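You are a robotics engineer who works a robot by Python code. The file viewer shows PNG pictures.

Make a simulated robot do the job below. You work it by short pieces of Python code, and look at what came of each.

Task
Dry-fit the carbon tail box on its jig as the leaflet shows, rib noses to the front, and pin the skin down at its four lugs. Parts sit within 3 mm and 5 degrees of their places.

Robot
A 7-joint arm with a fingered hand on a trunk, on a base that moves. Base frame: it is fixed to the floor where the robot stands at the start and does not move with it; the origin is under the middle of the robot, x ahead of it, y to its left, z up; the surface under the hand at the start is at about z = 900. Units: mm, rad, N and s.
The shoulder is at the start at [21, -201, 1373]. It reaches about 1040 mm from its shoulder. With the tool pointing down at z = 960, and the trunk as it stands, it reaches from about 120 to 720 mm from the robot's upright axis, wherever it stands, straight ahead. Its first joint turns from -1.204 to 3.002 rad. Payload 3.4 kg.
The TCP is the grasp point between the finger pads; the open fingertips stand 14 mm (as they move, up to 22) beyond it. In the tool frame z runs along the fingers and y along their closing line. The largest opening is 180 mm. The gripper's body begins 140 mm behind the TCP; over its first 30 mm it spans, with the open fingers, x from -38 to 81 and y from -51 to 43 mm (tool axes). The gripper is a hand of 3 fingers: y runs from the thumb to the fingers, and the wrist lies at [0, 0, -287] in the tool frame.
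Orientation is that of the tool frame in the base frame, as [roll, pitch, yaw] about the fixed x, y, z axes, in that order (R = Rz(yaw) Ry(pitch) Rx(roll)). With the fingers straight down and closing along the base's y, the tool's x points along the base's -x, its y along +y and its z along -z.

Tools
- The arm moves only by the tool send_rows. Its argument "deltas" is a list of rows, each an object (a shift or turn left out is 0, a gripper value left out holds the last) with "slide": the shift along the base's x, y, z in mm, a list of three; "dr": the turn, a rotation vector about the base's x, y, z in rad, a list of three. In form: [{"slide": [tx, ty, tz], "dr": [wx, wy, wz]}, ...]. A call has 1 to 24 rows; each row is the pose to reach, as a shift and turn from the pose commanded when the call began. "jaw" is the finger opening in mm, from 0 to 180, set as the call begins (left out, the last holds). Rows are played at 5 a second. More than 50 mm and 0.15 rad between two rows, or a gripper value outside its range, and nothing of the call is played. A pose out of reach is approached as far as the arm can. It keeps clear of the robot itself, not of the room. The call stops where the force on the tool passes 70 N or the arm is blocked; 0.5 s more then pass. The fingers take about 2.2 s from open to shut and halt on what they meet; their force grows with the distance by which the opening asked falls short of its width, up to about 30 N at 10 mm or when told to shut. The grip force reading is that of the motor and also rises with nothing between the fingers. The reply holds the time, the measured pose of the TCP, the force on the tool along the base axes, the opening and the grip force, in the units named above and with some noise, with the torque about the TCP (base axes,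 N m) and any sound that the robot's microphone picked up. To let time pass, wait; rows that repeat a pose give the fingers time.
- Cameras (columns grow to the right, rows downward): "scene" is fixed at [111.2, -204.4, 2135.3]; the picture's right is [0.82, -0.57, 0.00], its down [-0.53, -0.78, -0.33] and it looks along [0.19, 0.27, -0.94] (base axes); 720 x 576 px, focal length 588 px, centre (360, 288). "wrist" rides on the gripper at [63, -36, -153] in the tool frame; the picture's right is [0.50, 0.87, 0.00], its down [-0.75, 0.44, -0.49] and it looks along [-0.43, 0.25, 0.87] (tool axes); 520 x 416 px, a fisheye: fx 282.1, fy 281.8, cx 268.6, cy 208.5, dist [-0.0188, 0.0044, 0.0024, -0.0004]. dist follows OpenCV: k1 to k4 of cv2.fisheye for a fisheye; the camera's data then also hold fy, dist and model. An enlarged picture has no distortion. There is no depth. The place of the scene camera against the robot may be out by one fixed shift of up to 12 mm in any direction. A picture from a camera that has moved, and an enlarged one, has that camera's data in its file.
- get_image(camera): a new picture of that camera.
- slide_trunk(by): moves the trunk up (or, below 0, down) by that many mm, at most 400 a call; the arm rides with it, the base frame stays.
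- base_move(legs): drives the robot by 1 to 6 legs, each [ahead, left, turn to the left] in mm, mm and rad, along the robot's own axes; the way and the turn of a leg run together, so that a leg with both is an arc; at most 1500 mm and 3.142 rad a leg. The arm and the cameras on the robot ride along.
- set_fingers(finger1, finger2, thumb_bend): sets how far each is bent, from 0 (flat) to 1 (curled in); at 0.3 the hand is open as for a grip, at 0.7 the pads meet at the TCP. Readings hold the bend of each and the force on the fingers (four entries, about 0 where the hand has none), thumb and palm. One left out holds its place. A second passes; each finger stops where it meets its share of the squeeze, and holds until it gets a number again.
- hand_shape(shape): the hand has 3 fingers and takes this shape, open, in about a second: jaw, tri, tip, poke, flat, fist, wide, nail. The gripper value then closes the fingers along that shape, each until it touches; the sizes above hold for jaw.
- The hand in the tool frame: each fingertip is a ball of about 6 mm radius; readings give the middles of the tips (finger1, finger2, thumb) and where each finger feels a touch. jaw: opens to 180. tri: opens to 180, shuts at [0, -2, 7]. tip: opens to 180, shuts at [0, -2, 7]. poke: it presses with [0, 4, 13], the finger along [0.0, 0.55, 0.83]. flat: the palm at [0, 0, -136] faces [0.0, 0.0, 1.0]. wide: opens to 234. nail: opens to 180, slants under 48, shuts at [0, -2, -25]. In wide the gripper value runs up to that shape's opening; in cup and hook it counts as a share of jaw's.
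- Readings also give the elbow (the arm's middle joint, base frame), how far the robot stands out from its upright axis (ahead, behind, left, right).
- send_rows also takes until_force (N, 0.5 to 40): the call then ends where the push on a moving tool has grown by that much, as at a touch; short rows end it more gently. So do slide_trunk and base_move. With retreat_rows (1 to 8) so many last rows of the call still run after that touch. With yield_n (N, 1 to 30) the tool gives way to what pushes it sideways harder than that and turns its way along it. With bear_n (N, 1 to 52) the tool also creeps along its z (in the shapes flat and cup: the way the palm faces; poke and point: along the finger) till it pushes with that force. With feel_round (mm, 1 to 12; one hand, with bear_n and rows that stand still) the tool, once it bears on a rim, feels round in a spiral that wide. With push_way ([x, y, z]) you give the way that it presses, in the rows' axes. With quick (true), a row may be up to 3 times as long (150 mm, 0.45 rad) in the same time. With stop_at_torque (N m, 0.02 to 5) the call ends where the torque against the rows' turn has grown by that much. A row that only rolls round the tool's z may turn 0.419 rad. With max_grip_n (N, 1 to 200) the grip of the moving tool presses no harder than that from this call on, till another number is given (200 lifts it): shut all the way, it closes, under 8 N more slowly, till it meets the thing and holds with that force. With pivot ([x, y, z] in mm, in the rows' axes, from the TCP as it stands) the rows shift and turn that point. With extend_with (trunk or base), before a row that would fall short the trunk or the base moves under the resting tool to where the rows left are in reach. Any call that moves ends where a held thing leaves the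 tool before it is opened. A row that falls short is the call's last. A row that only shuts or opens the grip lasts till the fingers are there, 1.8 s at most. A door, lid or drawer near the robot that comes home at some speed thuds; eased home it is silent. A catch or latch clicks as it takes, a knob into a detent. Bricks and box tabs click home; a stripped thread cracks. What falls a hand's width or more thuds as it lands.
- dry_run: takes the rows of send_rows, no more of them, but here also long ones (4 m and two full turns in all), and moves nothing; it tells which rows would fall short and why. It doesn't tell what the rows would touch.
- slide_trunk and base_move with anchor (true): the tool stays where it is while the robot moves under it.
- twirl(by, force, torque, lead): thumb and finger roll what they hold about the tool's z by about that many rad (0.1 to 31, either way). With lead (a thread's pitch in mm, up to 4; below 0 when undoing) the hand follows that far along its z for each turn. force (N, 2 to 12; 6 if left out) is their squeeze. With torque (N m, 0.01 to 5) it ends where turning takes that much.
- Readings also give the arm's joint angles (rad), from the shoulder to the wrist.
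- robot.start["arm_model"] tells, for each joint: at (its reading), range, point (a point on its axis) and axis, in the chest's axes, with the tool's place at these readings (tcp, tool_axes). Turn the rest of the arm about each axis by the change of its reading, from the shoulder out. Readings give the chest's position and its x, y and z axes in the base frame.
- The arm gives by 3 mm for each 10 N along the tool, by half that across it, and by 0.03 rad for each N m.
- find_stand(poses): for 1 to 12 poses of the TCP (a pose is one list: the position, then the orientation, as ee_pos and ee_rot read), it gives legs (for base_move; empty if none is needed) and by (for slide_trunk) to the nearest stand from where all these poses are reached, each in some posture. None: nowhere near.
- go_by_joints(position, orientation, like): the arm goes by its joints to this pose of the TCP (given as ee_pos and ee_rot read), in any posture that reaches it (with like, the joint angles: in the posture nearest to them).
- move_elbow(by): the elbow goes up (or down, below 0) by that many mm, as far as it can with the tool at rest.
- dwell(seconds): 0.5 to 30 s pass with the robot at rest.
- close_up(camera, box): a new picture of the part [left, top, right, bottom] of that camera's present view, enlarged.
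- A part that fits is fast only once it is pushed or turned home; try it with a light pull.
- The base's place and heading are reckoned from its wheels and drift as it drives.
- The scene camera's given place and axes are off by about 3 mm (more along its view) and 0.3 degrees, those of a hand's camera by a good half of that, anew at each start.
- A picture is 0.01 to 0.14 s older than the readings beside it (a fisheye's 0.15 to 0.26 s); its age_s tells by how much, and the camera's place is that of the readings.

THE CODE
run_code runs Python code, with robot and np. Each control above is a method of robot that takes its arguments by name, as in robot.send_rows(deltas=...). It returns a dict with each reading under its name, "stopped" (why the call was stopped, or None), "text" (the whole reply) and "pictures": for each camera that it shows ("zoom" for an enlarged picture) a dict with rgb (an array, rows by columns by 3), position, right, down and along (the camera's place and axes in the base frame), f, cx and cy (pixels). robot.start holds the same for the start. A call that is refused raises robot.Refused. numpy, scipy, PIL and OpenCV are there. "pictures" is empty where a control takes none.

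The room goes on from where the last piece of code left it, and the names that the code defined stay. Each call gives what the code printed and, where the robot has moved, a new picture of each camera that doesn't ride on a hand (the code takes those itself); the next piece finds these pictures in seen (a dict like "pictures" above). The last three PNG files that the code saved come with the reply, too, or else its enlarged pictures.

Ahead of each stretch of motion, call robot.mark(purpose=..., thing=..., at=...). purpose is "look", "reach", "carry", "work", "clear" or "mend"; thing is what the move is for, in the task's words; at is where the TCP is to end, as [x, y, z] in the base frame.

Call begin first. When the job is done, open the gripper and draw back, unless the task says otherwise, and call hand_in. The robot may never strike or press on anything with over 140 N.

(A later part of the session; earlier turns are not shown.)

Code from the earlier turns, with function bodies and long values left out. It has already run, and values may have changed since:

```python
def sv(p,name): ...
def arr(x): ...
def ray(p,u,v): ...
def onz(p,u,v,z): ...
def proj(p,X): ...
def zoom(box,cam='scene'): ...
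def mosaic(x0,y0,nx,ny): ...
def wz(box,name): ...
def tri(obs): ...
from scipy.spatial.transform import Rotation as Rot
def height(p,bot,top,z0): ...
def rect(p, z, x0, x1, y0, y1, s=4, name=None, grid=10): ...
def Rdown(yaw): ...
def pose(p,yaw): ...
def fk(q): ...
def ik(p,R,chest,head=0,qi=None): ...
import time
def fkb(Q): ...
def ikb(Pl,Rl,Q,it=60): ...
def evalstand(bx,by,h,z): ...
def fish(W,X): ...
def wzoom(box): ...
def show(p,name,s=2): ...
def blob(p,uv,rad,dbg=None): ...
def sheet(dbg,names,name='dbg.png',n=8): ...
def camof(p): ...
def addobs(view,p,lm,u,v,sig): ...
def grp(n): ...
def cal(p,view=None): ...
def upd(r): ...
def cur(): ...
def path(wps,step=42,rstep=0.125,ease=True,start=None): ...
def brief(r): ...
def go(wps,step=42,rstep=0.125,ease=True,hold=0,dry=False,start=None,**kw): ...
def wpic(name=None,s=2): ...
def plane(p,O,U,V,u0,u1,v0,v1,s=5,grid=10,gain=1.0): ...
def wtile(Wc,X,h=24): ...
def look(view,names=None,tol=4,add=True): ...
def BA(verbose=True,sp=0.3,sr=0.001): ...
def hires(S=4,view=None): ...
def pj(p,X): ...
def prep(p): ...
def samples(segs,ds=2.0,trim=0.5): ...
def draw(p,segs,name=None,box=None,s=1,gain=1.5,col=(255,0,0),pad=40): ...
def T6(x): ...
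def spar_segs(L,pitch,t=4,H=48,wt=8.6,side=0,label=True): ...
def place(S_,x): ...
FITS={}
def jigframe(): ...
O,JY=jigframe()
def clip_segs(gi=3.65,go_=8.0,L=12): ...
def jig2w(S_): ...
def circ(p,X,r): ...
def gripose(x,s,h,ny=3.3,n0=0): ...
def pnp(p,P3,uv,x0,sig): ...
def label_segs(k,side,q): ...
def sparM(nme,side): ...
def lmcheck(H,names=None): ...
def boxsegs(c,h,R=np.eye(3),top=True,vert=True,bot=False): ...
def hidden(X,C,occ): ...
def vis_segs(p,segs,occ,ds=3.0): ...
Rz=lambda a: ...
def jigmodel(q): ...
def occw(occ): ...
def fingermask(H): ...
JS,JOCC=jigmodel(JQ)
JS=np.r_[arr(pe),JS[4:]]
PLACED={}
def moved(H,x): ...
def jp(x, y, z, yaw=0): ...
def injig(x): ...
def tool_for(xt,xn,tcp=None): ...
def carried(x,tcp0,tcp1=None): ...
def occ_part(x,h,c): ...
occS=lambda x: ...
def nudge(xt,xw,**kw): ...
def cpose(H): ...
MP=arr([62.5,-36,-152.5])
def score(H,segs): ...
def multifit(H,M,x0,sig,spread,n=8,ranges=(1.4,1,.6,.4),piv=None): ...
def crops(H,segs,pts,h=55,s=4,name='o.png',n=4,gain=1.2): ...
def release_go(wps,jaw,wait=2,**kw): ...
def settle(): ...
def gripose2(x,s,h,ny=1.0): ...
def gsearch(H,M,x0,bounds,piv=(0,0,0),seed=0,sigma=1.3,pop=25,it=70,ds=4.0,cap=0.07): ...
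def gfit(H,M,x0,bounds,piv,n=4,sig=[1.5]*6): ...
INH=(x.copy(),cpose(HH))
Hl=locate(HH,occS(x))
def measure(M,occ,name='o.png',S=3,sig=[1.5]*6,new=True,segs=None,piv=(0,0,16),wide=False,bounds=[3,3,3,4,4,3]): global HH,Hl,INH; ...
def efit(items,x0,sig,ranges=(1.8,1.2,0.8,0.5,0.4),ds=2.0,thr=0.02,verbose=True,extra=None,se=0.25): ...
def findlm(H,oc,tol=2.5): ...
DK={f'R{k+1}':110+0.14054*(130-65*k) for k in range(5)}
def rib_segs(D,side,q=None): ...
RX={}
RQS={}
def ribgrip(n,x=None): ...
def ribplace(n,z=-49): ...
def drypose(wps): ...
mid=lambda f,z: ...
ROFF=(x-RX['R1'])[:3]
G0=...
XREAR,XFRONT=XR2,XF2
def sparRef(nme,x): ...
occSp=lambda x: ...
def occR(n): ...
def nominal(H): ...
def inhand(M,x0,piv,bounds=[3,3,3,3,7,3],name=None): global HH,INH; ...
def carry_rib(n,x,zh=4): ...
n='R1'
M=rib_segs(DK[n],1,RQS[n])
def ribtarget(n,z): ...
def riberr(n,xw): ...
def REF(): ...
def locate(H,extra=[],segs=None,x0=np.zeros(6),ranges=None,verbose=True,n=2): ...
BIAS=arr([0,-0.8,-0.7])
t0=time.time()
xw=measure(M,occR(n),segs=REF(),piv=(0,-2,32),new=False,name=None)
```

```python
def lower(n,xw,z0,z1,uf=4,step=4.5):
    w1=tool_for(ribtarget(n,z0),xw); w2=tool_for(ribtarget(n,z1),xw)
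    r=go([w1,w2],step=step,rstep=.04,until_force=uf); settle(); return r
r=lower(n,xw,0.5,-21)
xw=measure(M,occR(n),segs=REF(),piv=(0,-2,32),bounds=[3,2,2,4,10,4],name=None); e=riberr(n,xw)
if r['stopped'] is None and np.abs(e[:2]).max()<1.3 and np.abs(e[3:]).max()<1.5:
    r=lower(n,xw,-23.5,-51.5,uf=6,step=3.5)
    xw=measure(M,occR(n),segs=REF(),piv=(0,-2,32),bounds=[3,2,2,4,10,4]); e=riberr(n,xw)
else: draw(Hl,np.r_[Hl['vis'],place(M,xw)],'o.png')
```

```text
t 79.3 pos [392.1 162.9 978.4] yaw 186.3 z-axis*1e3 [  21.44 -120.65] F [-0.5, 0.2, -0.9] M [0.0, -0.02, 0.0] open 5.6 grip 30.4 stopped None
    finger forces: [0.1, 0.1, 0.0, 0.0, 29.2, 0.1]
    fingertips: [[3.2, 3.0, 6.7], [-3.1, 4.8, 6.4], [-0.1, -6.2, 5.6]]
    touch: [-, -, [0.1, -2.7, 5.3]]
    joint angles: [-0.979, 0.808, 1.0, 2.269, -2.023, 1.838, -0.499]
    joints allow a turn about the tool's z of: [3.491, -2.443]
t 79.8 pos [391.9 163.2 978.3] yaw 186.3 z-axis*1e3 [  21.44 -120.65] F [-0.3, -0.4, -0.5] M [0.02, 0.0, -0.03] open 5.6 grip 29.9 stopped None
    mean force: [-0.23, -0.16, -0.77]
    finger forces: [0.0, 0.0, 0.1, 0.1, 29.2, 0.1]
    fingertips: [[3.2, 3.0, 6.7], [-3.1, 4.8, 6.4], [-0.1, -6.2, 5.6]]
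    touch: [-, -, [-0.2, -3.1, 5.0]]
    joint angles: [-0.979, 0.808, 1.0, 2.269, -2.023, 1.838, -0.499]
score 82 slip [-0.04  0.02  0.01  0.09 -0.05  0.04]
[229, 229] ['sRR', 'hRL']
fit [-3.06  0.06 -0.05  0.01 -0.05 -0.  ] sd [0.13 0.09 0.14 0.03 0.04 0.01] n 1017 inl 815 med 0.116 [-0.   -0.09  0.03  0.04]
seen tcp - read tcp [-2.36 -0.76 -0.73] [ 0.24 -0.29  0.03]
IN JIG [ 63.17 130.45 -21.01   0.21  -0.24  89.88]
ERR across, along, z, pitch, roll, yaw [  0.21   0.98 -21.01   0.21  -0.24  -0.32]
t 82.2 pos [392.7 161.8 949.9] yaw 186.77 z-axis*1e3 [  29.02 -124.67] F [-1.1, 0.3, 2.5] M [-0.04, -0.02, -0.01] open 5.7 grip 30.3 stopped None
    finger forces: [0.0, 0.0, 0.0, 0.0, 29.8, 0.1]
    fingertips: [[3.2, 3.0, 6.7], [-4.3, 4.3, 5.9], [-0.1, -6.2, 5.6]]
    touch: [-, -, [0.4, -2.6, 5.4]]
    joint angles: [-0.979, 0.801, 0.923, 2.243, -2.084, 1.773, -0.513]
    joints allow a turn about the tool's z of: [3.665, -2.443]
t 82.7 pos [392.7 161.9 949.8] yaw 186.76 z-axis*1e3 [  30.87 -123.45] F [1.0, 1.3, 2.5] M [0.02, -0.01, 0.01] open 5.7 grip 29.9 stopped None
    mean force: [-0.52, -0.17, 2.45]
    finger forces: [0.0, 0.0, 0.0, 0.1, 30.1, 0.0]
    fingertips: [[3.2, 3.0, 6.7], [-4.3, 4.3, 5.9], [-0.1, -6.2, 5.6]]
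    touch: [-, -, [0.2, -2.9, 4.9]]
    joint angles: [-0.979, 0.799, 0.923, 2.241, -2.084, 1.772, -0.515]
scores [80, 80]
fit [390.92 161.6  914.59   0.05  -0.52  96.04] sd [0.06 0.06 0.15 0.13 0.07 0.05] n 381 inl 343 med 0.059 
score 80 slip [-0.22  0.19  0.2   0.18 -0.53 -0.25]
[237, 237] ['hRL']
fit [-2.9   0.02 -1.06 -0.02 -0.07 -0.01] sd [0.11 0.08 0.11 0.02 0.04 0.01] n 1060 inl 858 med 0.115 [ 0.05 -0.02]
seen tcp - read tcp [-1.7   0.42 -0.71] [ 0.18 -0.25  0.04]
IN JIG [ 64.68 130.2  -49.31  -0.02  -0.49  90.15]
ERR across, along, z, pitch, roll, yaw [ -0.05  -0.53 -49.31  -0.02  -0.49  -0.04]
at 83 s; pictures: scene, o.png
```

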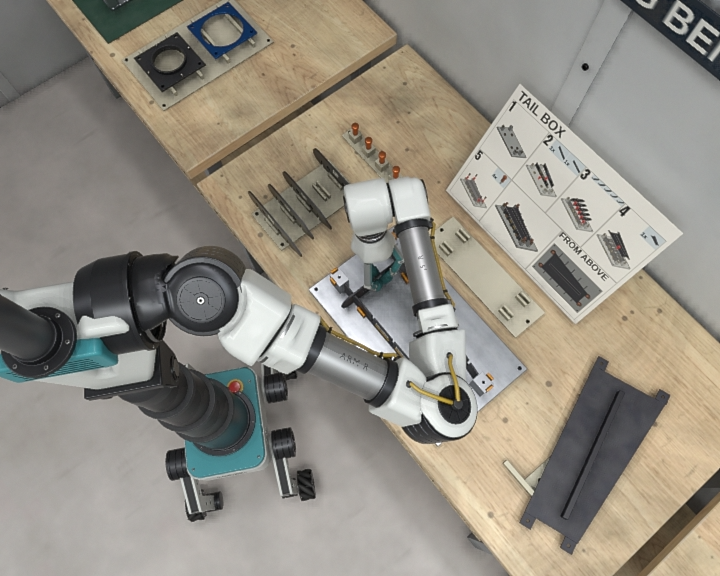

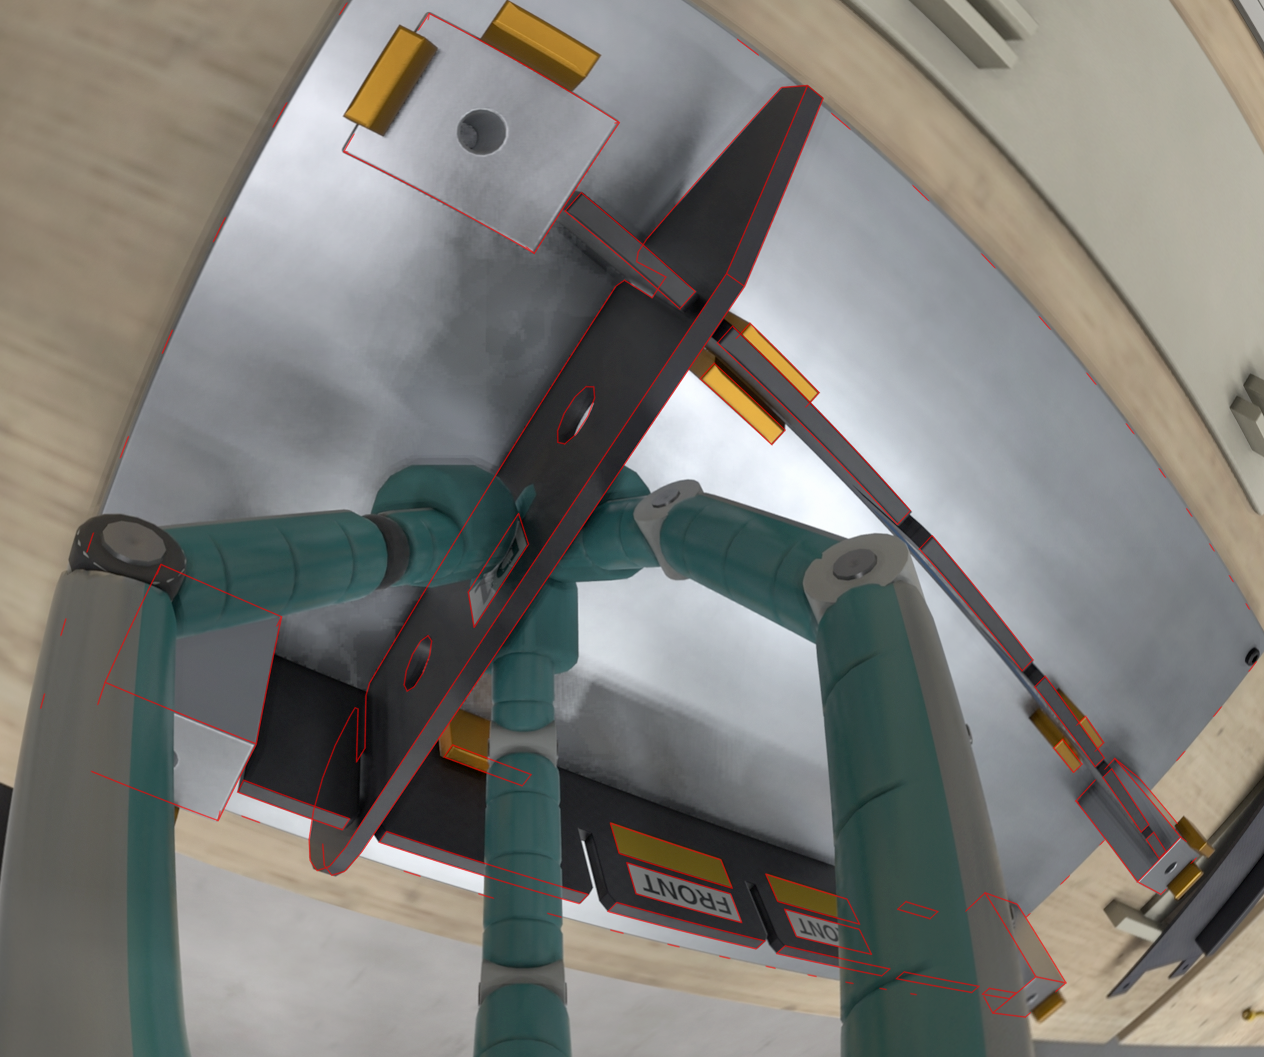

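```python
RIBX={}
def release_rib(n,xw):
    RIBX[n]=xw.copy(); PLACED[n]=(place(rib_segs(DK[n],0,RQS[n]),xw),occR(n)(xw))
    p,R=cur(); robot.mark(purpose='clear',thing='rib '+n,at=(p+[0,0,40]).round(1).tolist())
    release_go([(p+[0,0,40],R)],26,step=22)
def fetch_rib(n,ny=1.8):
    global M,ROFF,G0,INH
    gp,gR=gripose(RX[n]+np.r_[ROFF,0,0,0],-2,39,ny=ny); p,R=cur()
    rv=Rot.from_matrix(gR@R.T).as_rotvec(); Rf=lambda f:Rot.from_rotvec(f*rv).as_matrix()@R; mid=lambda f,z:np.r_[(p*(1-f)+gp*f)[:2],z]
    robot.mark(purpose='reach',thing='rib '+n,at=gp.round(1).tolist())
    r=go([(mid(.15,1006),Rf(.15)),(mid(.85,1004),Rf(.9)),(gp+[0,0,36],gR)],rstep=.135); settle()
    Hn=nominal(fingermask(hires(S=3))); M=rib_segs(DK[n],1,RQS[n])
    x=gfit(Hn,M,RX[n]+np.r_[ROFF,0,0,0],[4,4,3,.6,1,.8],(0,0,25),n=2,sig=[2,2,2,.3,.5,.5]); print('offset seen',x-RX[n])
    assert np.abs((x-RX[n])[:3]).max()<5
    ROFF=(x-RX[n])[:3]; gp,gR=gripose(x,-2,39,ny=ny); gp=gp-[BIAS[0],0,0]
    r=go([(gp+[0,0,25],gR),(gp,gR)],step=12,until_force=4); assert r['stopped'] is None
    r=upd(robot.send_rows(deltas=[{}]*3,jaw=0)); brief(r); G0=cur(); assert r['gripper_force']>20
    xg=inhand(M,x,(0,-2,32),bounds=[4,3,2,2,8,2]); 
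    # expect it to hang upright under the fingers once out of the rack
    p,R=cur(); c_=T6(xg)[0]+T6(xg)[1]@[0,0,32]; xu=np.r_[c_-[0,0,32],0,0,xg[5]]
    INH=(xu,INH[1]); return xu
def hover_rib(n,xu,bounds=[4,3,3,4,14,4]):
    r=carry_rib(n,xu,zh=5)
    xw=measure(M,occR(n),segs=REF(),piv=(0,-2,32),bounds=bounds,wide=True); riberr(n,xw); return xw
BIAS=arr([0.4,-0.3,-0.5])
release_rib('R1',xw)
n='R2'; xu=fetch_rib(n)
```

```text
t 85.1 pos [392.7 161.9 986.9] yaw 186.76 z-axis*1e3 [  30.87 -123.45] F [0.2, -0.1, 0.3] M [-0.02, -0.01, 0.0] open 27.1 grip 0.2 stopped None
    finger forces: [0.0, 0.1, 0.0, 0.1, 0.0, 0.0]
    fingertips: [[16.6, 10.4, 7.0], [-16.0, 9.7, 7.3], [0.8, -19.9, 7.0]]
    joint angles: [-0.983, 0.819, 1.023, 2.279, -2.009, 1.855, -0.499]
    joints allow a turn about the tool's z of: [3.491, -2.443]
t 89.2 pos [271.6 408.  978.9] yaw 95.89 z-axis*1e3 [-3.57 -0.37] F [-0.4, -1.2, -0.9] M [0.0, -0.03, 0.0] open 27.3 grip 0.1 stopped None
    finger forces: [0.0, 0.0, 0.0, 0.0, 0.0, 0.2]
    fingertips: [[16.6, 10.4, 7.0], [-16.0, 9.7, 7.3], [0.8, -19.9, 7.0]]
    joint angles: [-0.915, 2.086, 0.433, 2.203, -1.635, 0.955, 2.061]
    joints allow a turn about the tool's z of: [0.873, -4.887]
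t 89.7 pos [271.4 407.7 978.9] yaw 95.89 z-axis*1e3 [-3.57 -0.37] F [0.3, -0.9, 0.7] M [-0.01, 0.0, 0.03] open 27.3 grip 0.1 stopped None
    mean force: [-0.12, 0.1, -0.18]
    finger forces: [0.0, 0.1, 0.0, 0.1, 0.1, 0.0]
    fingertips: [[16.6, 10.4, 7.0], [-16.0, 9.7, 7.3], [0.8, -19.9, 7.0]]
    joint angles: [-0.915, 2.084, 0.433, 2.204, -1.635, 0.955, 2.063]
scores [103, 103]
fit [273.78 410.22 903.65  -0.07  -0.27   5.87] sd [0.04 0.08 0.22 0.16 0.05 0.03] n 452 inl 432 med 0.036 
offset seen [ 3.39 -0.59 -0.97 -0.23 -0.37 -0.03]
t 91.8 pos [271.7 407.9 943.2] yaw 95.89 z-axis*1e3 [-3.57 -0.37] F [0.8, -0.2, -1.5] M [0.02, -0.02, 0.04] open 27.3 grip 0.1 stopped None
    finger forces: [0.2, 0.0, 0.0, 0.0, 0.1, 0.0]
    fingertips: [[16.6, 10.4, 7.0], [-16.0, 9.7, 7.3], [0.8, -19.9, 7.0]]
    joint angles: [-0.986, 2.157, 0.393, 2.166, -1.681, 0.845, 2.11]
    joints allow a turn about the tool's z of: [0.873, -5.061]
t 93.5 pos [271.5 407.9 943. ] yaw 95.89 z-axis*1e3 [-3.57 -0.37] F [-1.0, -0.5, 0.1] M [-0.02, 0.05, 0.01] open 6.0 grip 30.0 stopped None
    mean force: [-0.23, 0.16, -0.03]
    finger forces: [0.1, 0.1, 0.1, 0.0, 28.2, 0.0]
    fingertips: [[2.9, 4.5, 5.8], [-3.9, 3.9, 6.2], [0.0, -7.2, 4.9]]
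    touch: [-, -, [0.2, -3.6, 5.4]]
    joint angles: [-0.986, 2.157, 0.393, 2.166, -1.681, 0.845, 2.108]
    joints allow a turn about the tool's z of: [0.873, -5.061]
scores [87, 87, 87]
fit [273.18 410.73 905.44  -0.71  -0.33   5.88] sd [0.05 0.07 0.19 0.15 0.06 0.03] n 396 inl 372 med 0.04
at 94 s; pictures: scene, 721_zoom.png, 722_zoom.png, 723_zoom.png
```

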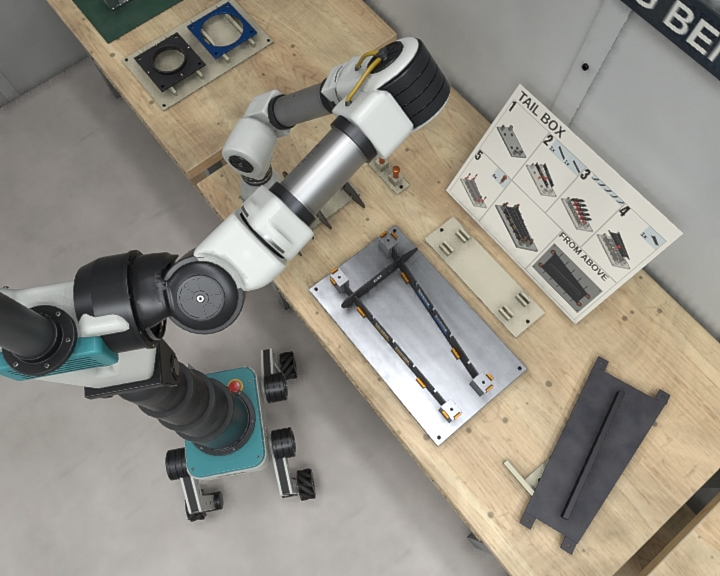

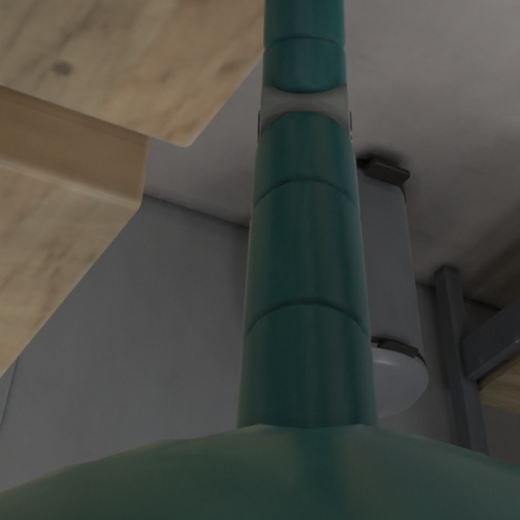

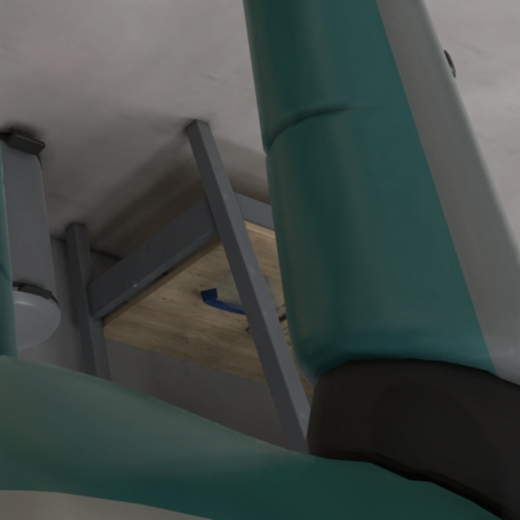

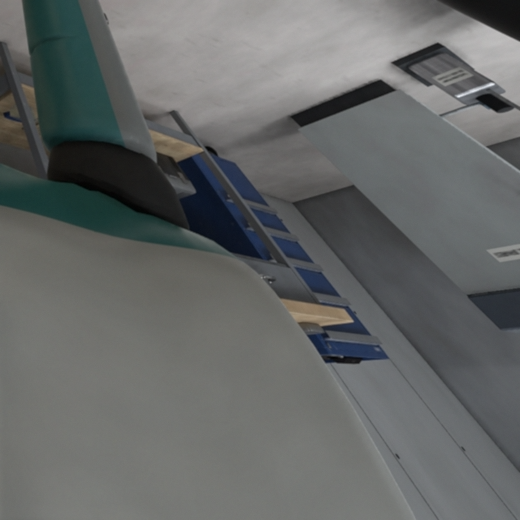

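```python
xw=hover_rib(n,xu)
```

```text
17 every row is in reach
t 97.7 pos [ 392.    94.  1006.2] yaw 185.9 z-axis*1e3 [-1.62 -3.78] F [-0.1, 0.0, -0.4] M [0.01, 0.01, 0.03] open 6.6 grip 30.0 stopped None
    finger forces: [0.0, 0.0, 0.1, 0.0, 29.0, 0.0]
    fingertips: [[1.7, 3.6, 6.1], [-3.9, 3.9, 6.2], [0.1, -5.7, 5.2]]
    touch: [-, -, [-0.1, -3.6, 4.3]]
    joint angles: [0.529, 2.377, -1.553, 2.258, -1.377, 0.553, -0.712]
    joints allow a turn about the tool's z of: [5.411, -2.269]
t 98.2 pos [ 391.7   93.8 1006. ] yaw 185.9 z-axis*1e3 [-1.83 -1.79] F [-0.2, -0.9, -0.9] M [0.03, 0.02, -0.02] open 6.6 grip 30.0 stopped None
    mean force: [0.08, -0.23, -0.75]
    finger forces: [0.1, 0.0, 0.1, 0.1, 29.1, 0.1]
    fingertips: [[1.7, 3.6, 6.1], [-3.9, 3.9, 6.2], [0.1, -5.7, 5.2]]
    touch: [-, -, [0.7, -2.8, 4.8]]
    joint angles: [0.529, 2.377, -1.555, 2.258, -1.377, 0.552, -0.714]
scores [89, 89]
fit [388.73  97.63 969.8   -0.08  -5.36  93.42] sd [0.06 0.04 0.15 0.13 0.06 0.04] n 384 inl 364 med 0.05 
score 89 slip [ 0.18  2.21  0.61 -0.17 -5.2  -2.4 ]
[228, 229] ['sRR', 'hRR', 'hFL']
fit [-2.19 -0.65 -1.01 -0.12 -0.04  0.1 ] sd [0.17 0.17 0.13 0.04 0.05 0.01] n 1062 inl 733 med 0.167 [-0.01 -0.07 -0.01 -0.07  0.02 -0.06]
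seen tcp - read tcp [-0.93 -0.29 -1.05] [ 0.03 -0.32  0.  ]
IN JIG [56.54 65.64  6.07 -0.12 -5.24 87.65]
ERR across, along, z, pitch, roll, yaw [ 0.47  3.    6.07 -0.12 -5.24 -2.59]
at 98 s; pictures: scene, o.png
```

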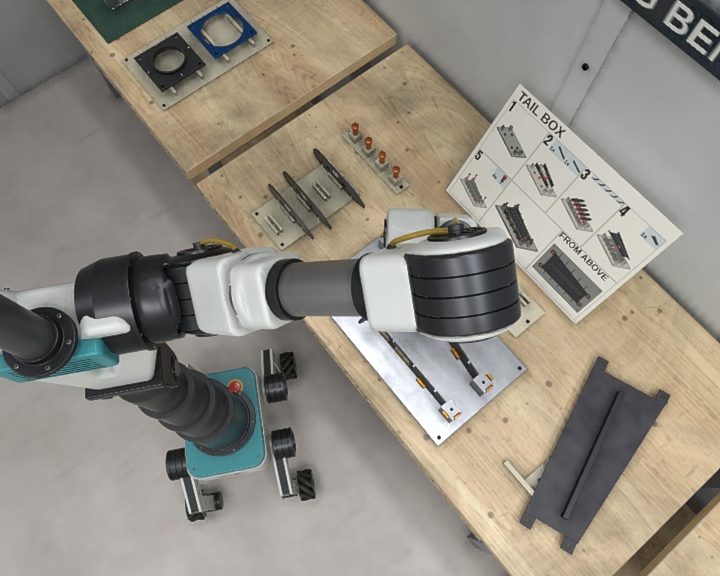

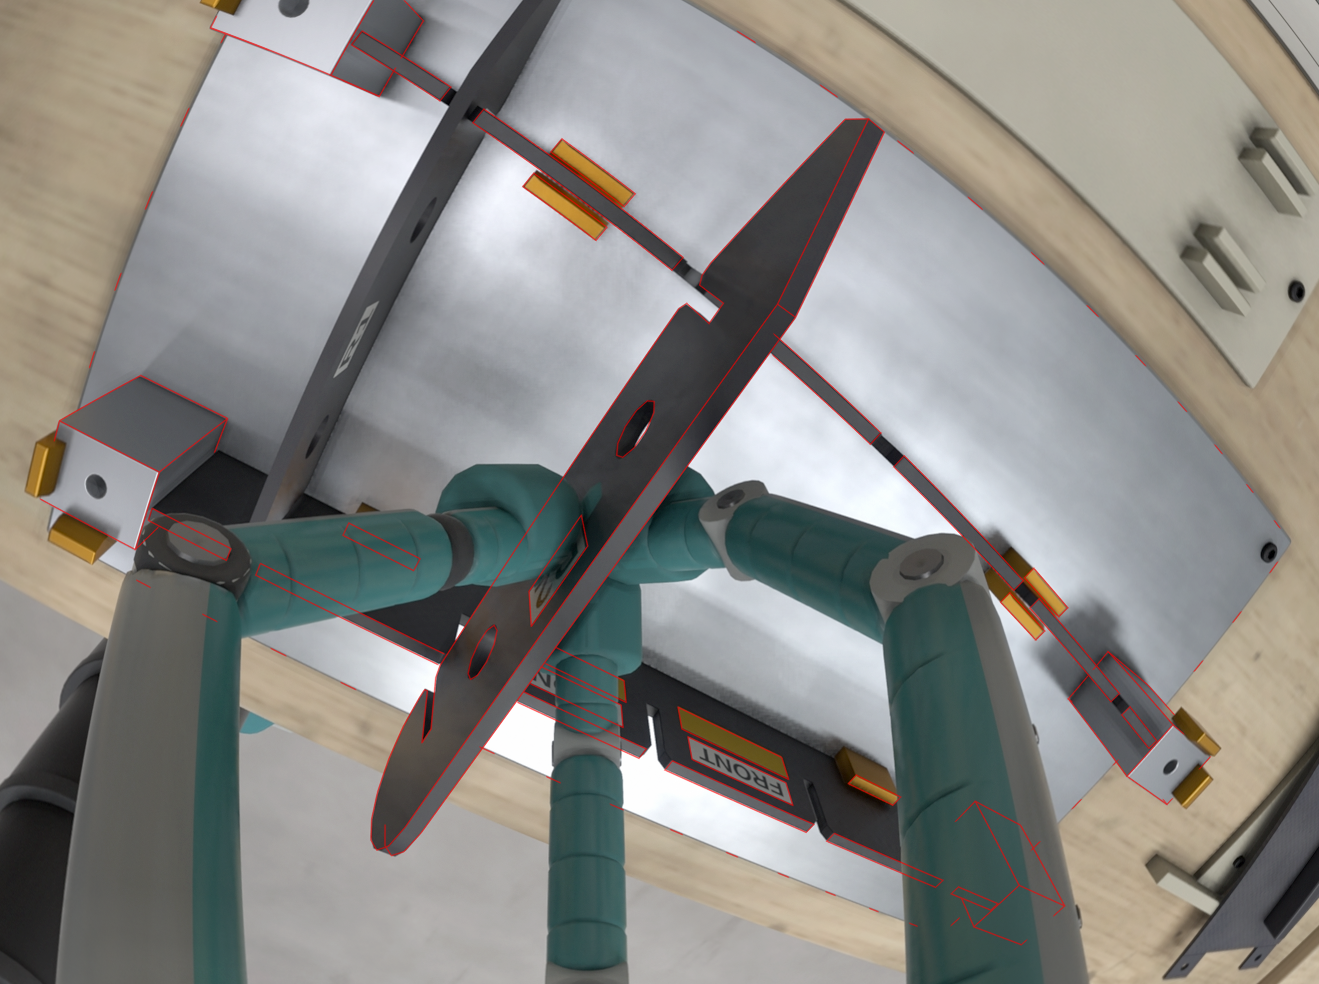

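```python
def seat_rib(n,xw):
    w0=tool_for(ribtarget(n,2.5),xw); w2=tool_for(ribtarget(n,-21),xw)
    rows=path([w0],step=6,rstep=.05,ease=False); a_=arr(rows[-1]['slide']); b_=w2[0]-cur()[0]
    rows+=[dict(slide=(a_+(b_-a_)*f).round(2).tolist(),dr=rows[-1]['dr']) for f in (.08,.28,.5,.72,.9,1)]
    r=upd(robot.send_rows(deltas=rows,until_force=4)); brief(r); settle()
    xw=measure(M,occR(n),segs=REF(),piv=(0,-2,32),bounds=[3,2,2,6,10,4],name=None); e=riberr(n,xw)
    if r['stopped'] is None and np.abs(e[:2]).max()<1.6 and np.abs(e[3:]).max()<1.5:
        r=lower(n,xw,-23.5,-51.5,uf=6,step=3.5)
        xw=measure(M,occR(n),segs=REF(),piv=(0,-2,32),bounds=[3,2,2,6,10,4]); e=riberr(n,xw)
    else: draw(Hl,np.r_[Hl['vis'],place(M,xw)],'o.png')
    return xw
xw=seat_rib(n,xw)
```

```text
t 101.3 pos [395.9 100.6 976.3] yaw 188.53 z-axis*1e3 [  4.92 -93.76] F [0.2, -0.4, -0.5] M [-0.01, 0.02, 0.0] open 6.6 grip 29.6 stopped None
    finger forces: [0.0, 0.0, 0.0, 0.0, 29.0, 0.0]
    fingertips: [[1.7, 3.6, 6.1], [-3.9, 3.9, 6.2], [0.1, -5.7, 5.2]]
    touch: [-, -, [-0.4, -2.5, 6.0]]
    joint angles: [0.4, 2.251, -1.417, 2.236, -1.541, 0.606, -0.492]
    joints allow a turn about the tool's z of: [5.411, -2.443]
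t 101.8 pos [395.7 100.7 976.4] yaw 188.53 z-axis*1e3 [  4.92 -93.76] F [0.2, 0.0, 0.0] M [-0.01, 0.04, 0.03] open 6.6 grip 30.2 stopped None
    mean force: [-0.12, -0.15, -0.46]
    finger forces: [0.1, 0.1, 0.0, 0.0, 29.0, 0.0]
    fingertips: [[1.7, 3.6, 6.1], [-3.9, 3.9, 6.2], [0.1, -5.7, 5.2]]
    touch: [-, -, [0.1, -3.6, 5.2]]
    joint angles: [0.4, 2.251, -1.415, 2.236, -1.541, 0.606, -0.49]
score 82 slip [ 0.09  0.05  0.01 -0.36 -0.09 -0.3 ]
[234, 234] ['sRR', 'hRR', 'hFL', 'k11']
fit [-1.42  0.43 -0.77 -0.15  0.16 -0.06] sd [0.1  0.11 0.1  0.02 0.03 0.01] n 1069 inl 815 med 0.115 [ 0.11 -0.08 -0.12 -0.07  0.04 -0.03  0.1   0.05]
seen tcp - read tcp [-1.82 -1.58  1.22] [-0.01  0.11  0.05]
IN JIG [ 59.78  67.42 -21.35   0.14  -0.04  89.97]
ERR across, along, z, pitch, roll, yaw [  2.24  -0.25 -21.35   0.14  -0.04  -0.27]
at 102 s; pictures: scene, o.png
```

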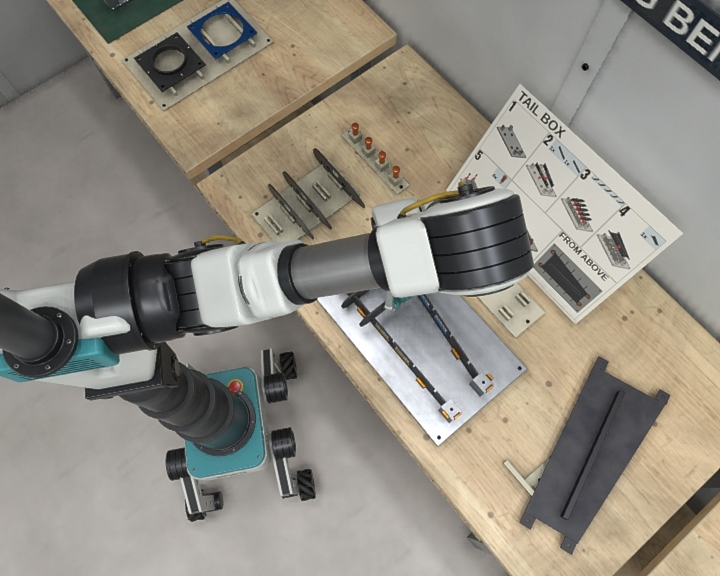

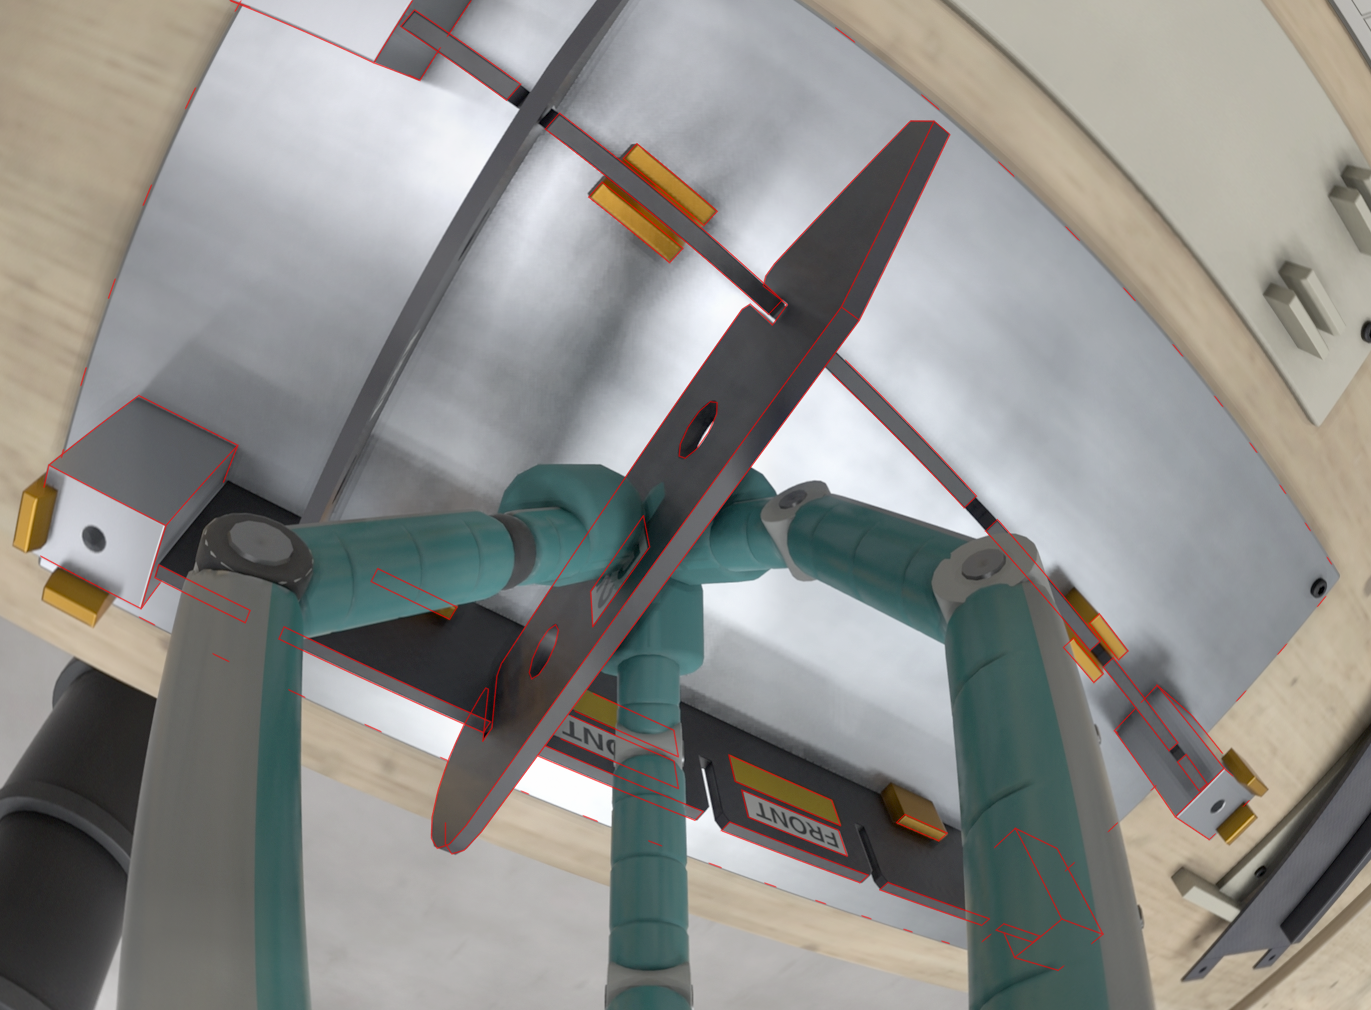

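```python
def finish_rib(n,xw):
    w0=tool_for(ribtarget(n,-22),xw); w2=tool_for(ribtarget(n,-51.5),xw)
    rows=path([w0],step=4,rstep=.04,ease=False); a_=arr(rows[-1]['slide']); b_=w2[0]-cur()[0]
    rows+=[dict(slide=(a_+(b_-a_)*f).round(2).tolist(),dr=rows[-1]['dr']) for f in (.04,.12,.24,.37,.5,.63,.76,.86,.94,1)]
    r=upd(robot.send_rows(deltas=rows,until_force=6)); brief(r); settle()
    xw=measure(M,occR(n),segs=REF(),piv=(0,-2,32),bounds=[3,2,2,6,10,4]); riberr(n,xw); return xw
xw=finish_rib(n,xw)
```

```text
t 104.4 pos [395.9  97.1 948.6] yaw 188.52 z-axis*1e3 [  5.9  -93.61] F [0.9, 0.4, 4.7] M [-0.01, -0.04, -0.01] open 6.7 grip 29.6 stopped None
    finger forces: [0.0, 0.1, 0.0, 0.0, 30.2, 0.0]
    fingertips: [[1.7, 3.6, 6.1], [-3.9, 3.9, 6.2], [0.1, -5.6, 4.8]]
    touch: [-, -, [-0.4, -3.2, 4.2]]
    joint angles: [0.379, 2.173, -1.433, 2.201, -1.63, 0.578, -0.408]
    joints allow a turn about the tool's z of: [3.491, -2.443]
t 104.9 pos [395.9  97.2 948.5] yaw 188.52 z-axis*1e3 [  5.9  -93.61] F [0.7, 0.5, 4.6] M [0.01, -0.01, 0.0] open 6.7 grip 30.2 stopped None
    mean force: [0.44, 0.31, 5.12]
    finger forces: [0.1, 0.0, 0.0, 0.0, 30.3, 0.0]
    fingertips: [[1.7, 3.6, 6.1], [-3.9, 3.9, 6.2], [0.1, -5.6, 4.8]]
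    touch: [-, -, [0.5, -1.7, 5.0]]
    joint angles: [0.379, 2.173, -1.433, 2.201, -1.63, 0.578, -0.408]
scores [78, 78]
fit [393.48  96.51 914.55   0.16  -0.82  95.83] sd [0.07 0.06 0.15 0.13 0.07 0.05] n 367 inl 339 med 0.064 
score 78 slip [-0.16  0.2   0.45  0.37 -0.68  0.01]
[249, 247] ['sRR', 'hFL', 'k15']
fit [-3.16  0.7  -1.49 -0.12  0.1   0.04] sd [0.1  0.1  0.11 0.03 0.04 0.01] n 1124 inl 859 med 0.133 [ 0.04 -0.06  0.07 -0.06 -0.09  0.07]
seen tcp - read tcp [-1.74 -0.1   0.56] [-0.   -0.07  0.07]
IN JIG [ 59.86  65.59 -49.48   0.27  -0.71  89.99]
ERR across, along, z, pitch, roll, yaw [  0.41  -0.32 -49.48   0.27  -0.71  -0.24]
at 105 s; pictures: scene, o.png
```

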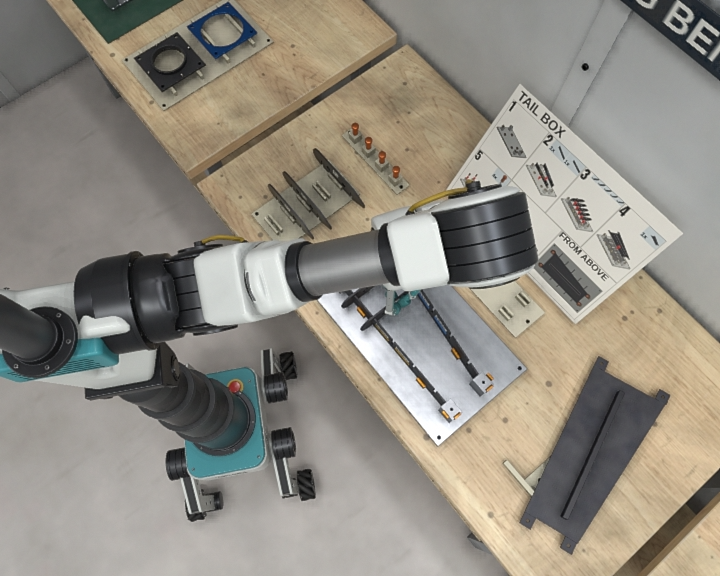

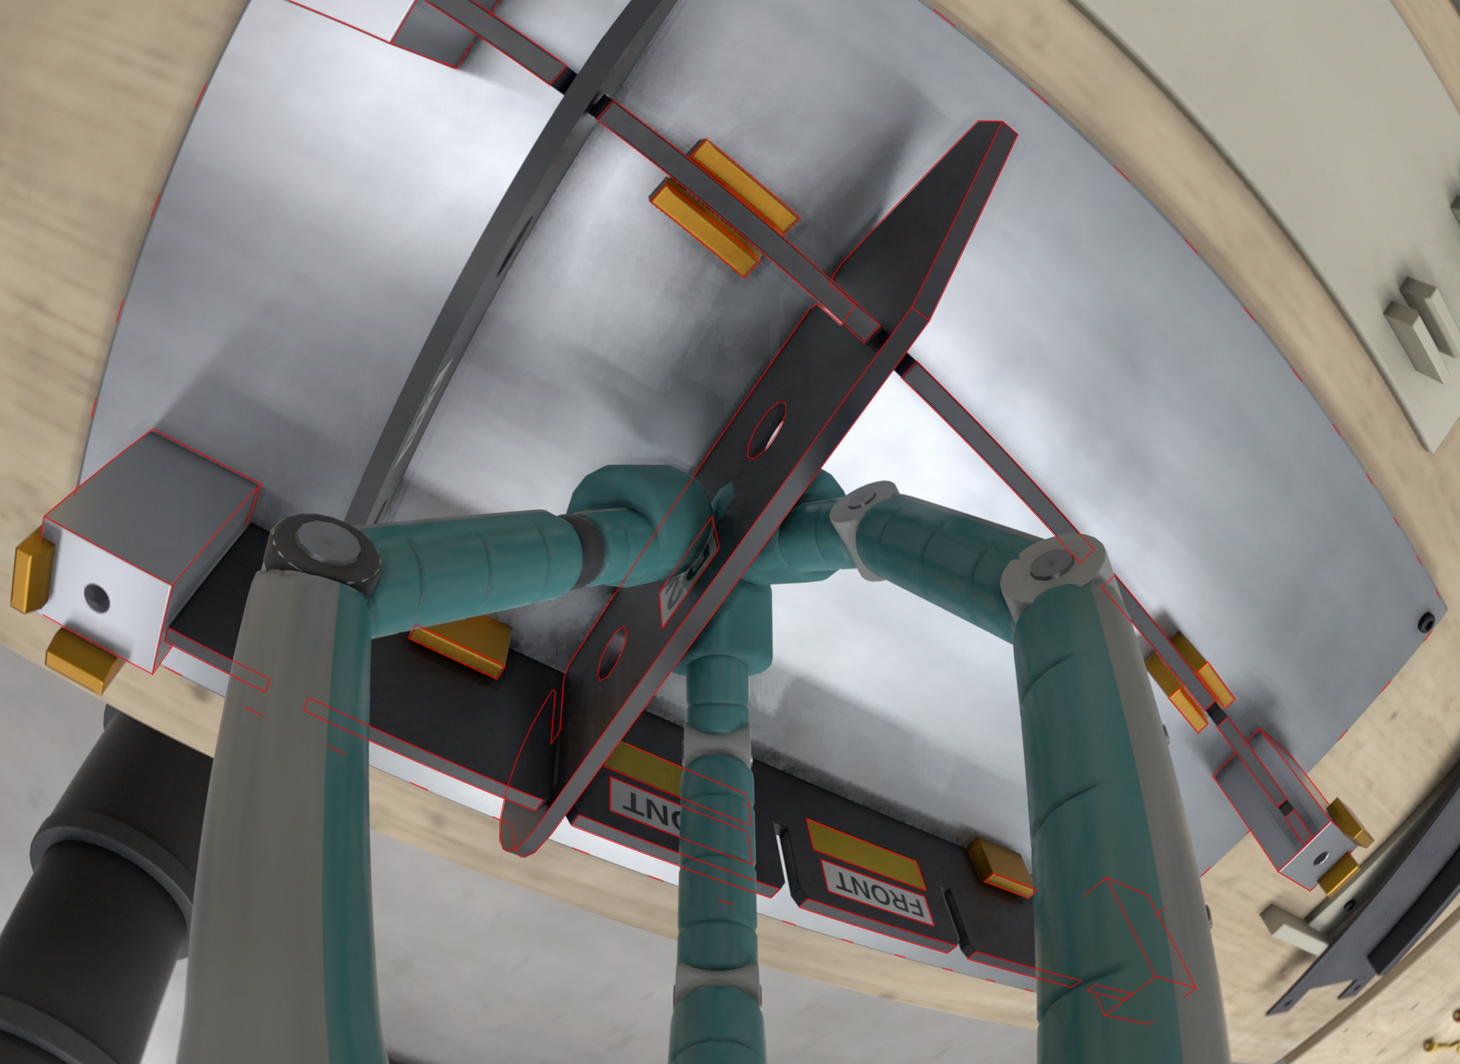

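```python
def expect(xu):
    global INH
    c_=T6(xu)[0]+[0,0,32]; x=np.r_[0,0,0,0,-5,xu[5]-1.3]; x[:3]=c_-T6(x)[1]@[0,0,32]+Rz(xu[5])@[-1.2,0,0]
    INH=(x,INH[1]); return x+np.r_[Rz(xu[5])@[0,2.0,0],0,0,0]
release_rib('R2',xw)
n='R3'; ROFF=arr([1.6,-0.5,-1.5]); xu=fetch_rib(n)
xw=hover_rib(n,expect(xu))
```

```text
t 107.8 pos [395.7  98.5 989. ] yaw 188.53 z-axis*1e3 [  4.92 -93.76] F [0.7, -0.5, 0.3] M [0.01, 0.01, 0.01] open 27.3 grip 0.0 stopped None
    finger forces: [0.0, 0.0, 0.1, 0.1, 0.0, 0.0]
    fingertips: [[17.1, 9.8, 6.9], [-17.0, 9.7, 7.2], [0.7, -19.1, 7.2]]
    joint angles: [0.403, 2.288, -1.419, 2.244, -1.497, 0.604, -0.541]
    joints allow a turn about the tool's z of: [5.411, -2.443]
t 112.0 pos [454.1 423.7 978.1] yaw 96.4 z-axis*1e3 [-4.01 -5.48] F [0.0, -0.1, 1.5] M [0.01, -0.01, 0.0] open 27.3 grip 0.0 stopped None
    finger forces: [0.0, 0.1, 0.0, 0.0, 0.1, 0.0]
    fingertips: [[17.1, 9.8, 6.9], [-17.0, 9.7, 7.2], [0.7, -19.1, 7.2]]
    joint angles: [0.271, 1.262, -0.291, 1.778, -1.868, 1.627, 1.353]
    joints allow a turn about the tool's z of: [1.745, -4.363]
t 112.5 pos [454.2 423.5 978.2] yaw 96.4 z-axis*1e3 [-4.01 -5.48] F [0.0, -0.3, 0.8] M [-0.01, -0.03, 0.0] open 27.3 grip 0.1 stopped None
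    mean force: [0.03, 0.15, 0.0]
    finger forces: [0.0, 0.1, 0.0, 0.0, 0.0, 0.0]
    fingertips: [[17.1, 9.8, 6.9], [-17.0, 9.7, 7.2], [0.7, -19.1, 7.2]]
    joint angles: [0.271, 1.264, -0.291, 1.778, -1.868, 1.625, 1.353]
scores [95, 95]
fit [456.88 427.84 904.79   0.03  -0.17   5.77] sd [0.05 0.09 0.24 0.17 0.06 0.03] n 436 inl 393 med 0.044 
offset seen [ 3.38 -1.93  0.09 -0.04 -0.5  -0.11]
t 114.6 pos [454.2 427.3 941.9] yaw 95.37 z-axis*1e3 [-0.59 -0.06] F [-0.4, 1.0, 0.1] M [0.03, -0.03, -0.01] open 27.3 grip 0.0 stopped None
    finger forces: [0.0, 0.1, 0.0, 0.1, 0.0, 0.1]
    fingertips: [[17.1, 9.8, 6.9], [-17.0, 9.7, 7.2], [0.7, -19.1, 7.2]]
    joint angles: [0.239, 1.23, -0.318, 1.751, -1.915, 1.567, 1.358]
    joints allow a turn about the tool's z of: [1.92, -4.363]
t 116.5 pos [453.8 427.  941.7] yaw 95.37 z-axis*1e3 [-2.58 -0.24] F [-0.9, 0.1, 0.5] M [-0.01, 0.0, 0.0] open 5.8 grip 30.5 stopped None
    mean force: [-0.27, 0.03, 0.13]
    finger forces: [0.0, 0.1, 0.1, 0.0, 28.9, 0.0]
    fingertips: [[4.5, 3.2, 6.3], [-2.2, 2.7, 6.9], [-0.1, -7.4, 5.3]]
    touch: [-, -, [0.0, -3.9, 4.7]]
    joint angles: [0.237, 1.23, -0.318, 1.751, -1.913, 1.566, 1.358]
    joints allow a turn about the tool's z of: [1.92, -4.363]
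scores [83, 83, 83]
fit [456.73 428.43 904.    -0.14   1.61   5.8 ] sd [0.05 0.07 0.21 0.2  0.06 0.03] n 388 inl 359 med 0.043 
17 every row is in reach
t 121.3 pos [ 394.6   32.4 1007.8] yaw 186.79 z-axis*1e3 [  3.02 -84.73] F [0.5, -0.3, -1.3] M [0.01, 0.01, 0.01] open 5.9 grip 30.1 stopped None
    finger forces: [0.0, 0.0, 0.0, 0.0, 29.5, 0.0]
    fingertips: [[4.5, 3.2, 6.3], [-2.2, 2.7, 6.9], [-0.1, -7.4, 5.3]]
    touch: [-, -, [-0.3, -4.5, 5.1]]
    joint angles: [0.599, 2.442, -1.665, 2.224, -1.405, 0.614, -0.829]
    joints allow a turn about the tool's z of: [5.76, -2.094]
t 121.8 pos [ 394.7   32.5 1007.8] yaw 186.79 z-axis*1e3 [  3.02 -84.73] F [0.5, -0.1, -1.2] M [0.0, -0.02, 0.01] open 5.9 grip 29.2 stopped None
    mean force: [0.34, -0.01, 0.0]
    finger forces: [0.0, 0.1, 0.0, 0.1, 29.5, 0.0]
    fingertips: [[4.5, 3.2, 6.3], [-2.2, 2.7, 6.9], [-0.1, -7.4, 5.3]]
    touch: [-, -, [0.0, -4.0, 4.2]]
    joint angles: [0.597, 2.442, -1.665, 2.224, -1.405, 0.614, -0.829]
scores [86, 86]
fit [394.21  34.88 973.04  -0.1   -3.56  99.92] sd [0.06 0.05 0.16 0.14 0.06 0.05] n 366 inl 346 med 0.044 
score 86 slip [ 0.14  0.64  0.71 -0.41 -3.31  3.93]
[193, 193] ['sFR', 'sRR', 'hRR', 'hFL', 'k11', 'k15']
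fit [-2.24 -1.52 -1.31 -0.06 -0.09  0.03] sd [0.12 0.14 0.08 0.03 0.03 0.01] n 883 inl 604 med 0.147 [ 0.02 -0.03  0.02 -0.03 -0.01 -0.06  0.04 -0.09 -0.02  0.08 -0.09  0.18]
seen tcp - read tcp [-0.23 -1.12  0.17] [ 0.15 -0.27  0.1 ]
IN JIG [55.59  2.02  8.93 -0.18 -3.48 94.08]
ERR across, along, z, pitch, roll, yaw [ 1.9  -0.67  8.93 -0.18 -3.48  3.81]
at 122 s; pictures: scene, o.png
```

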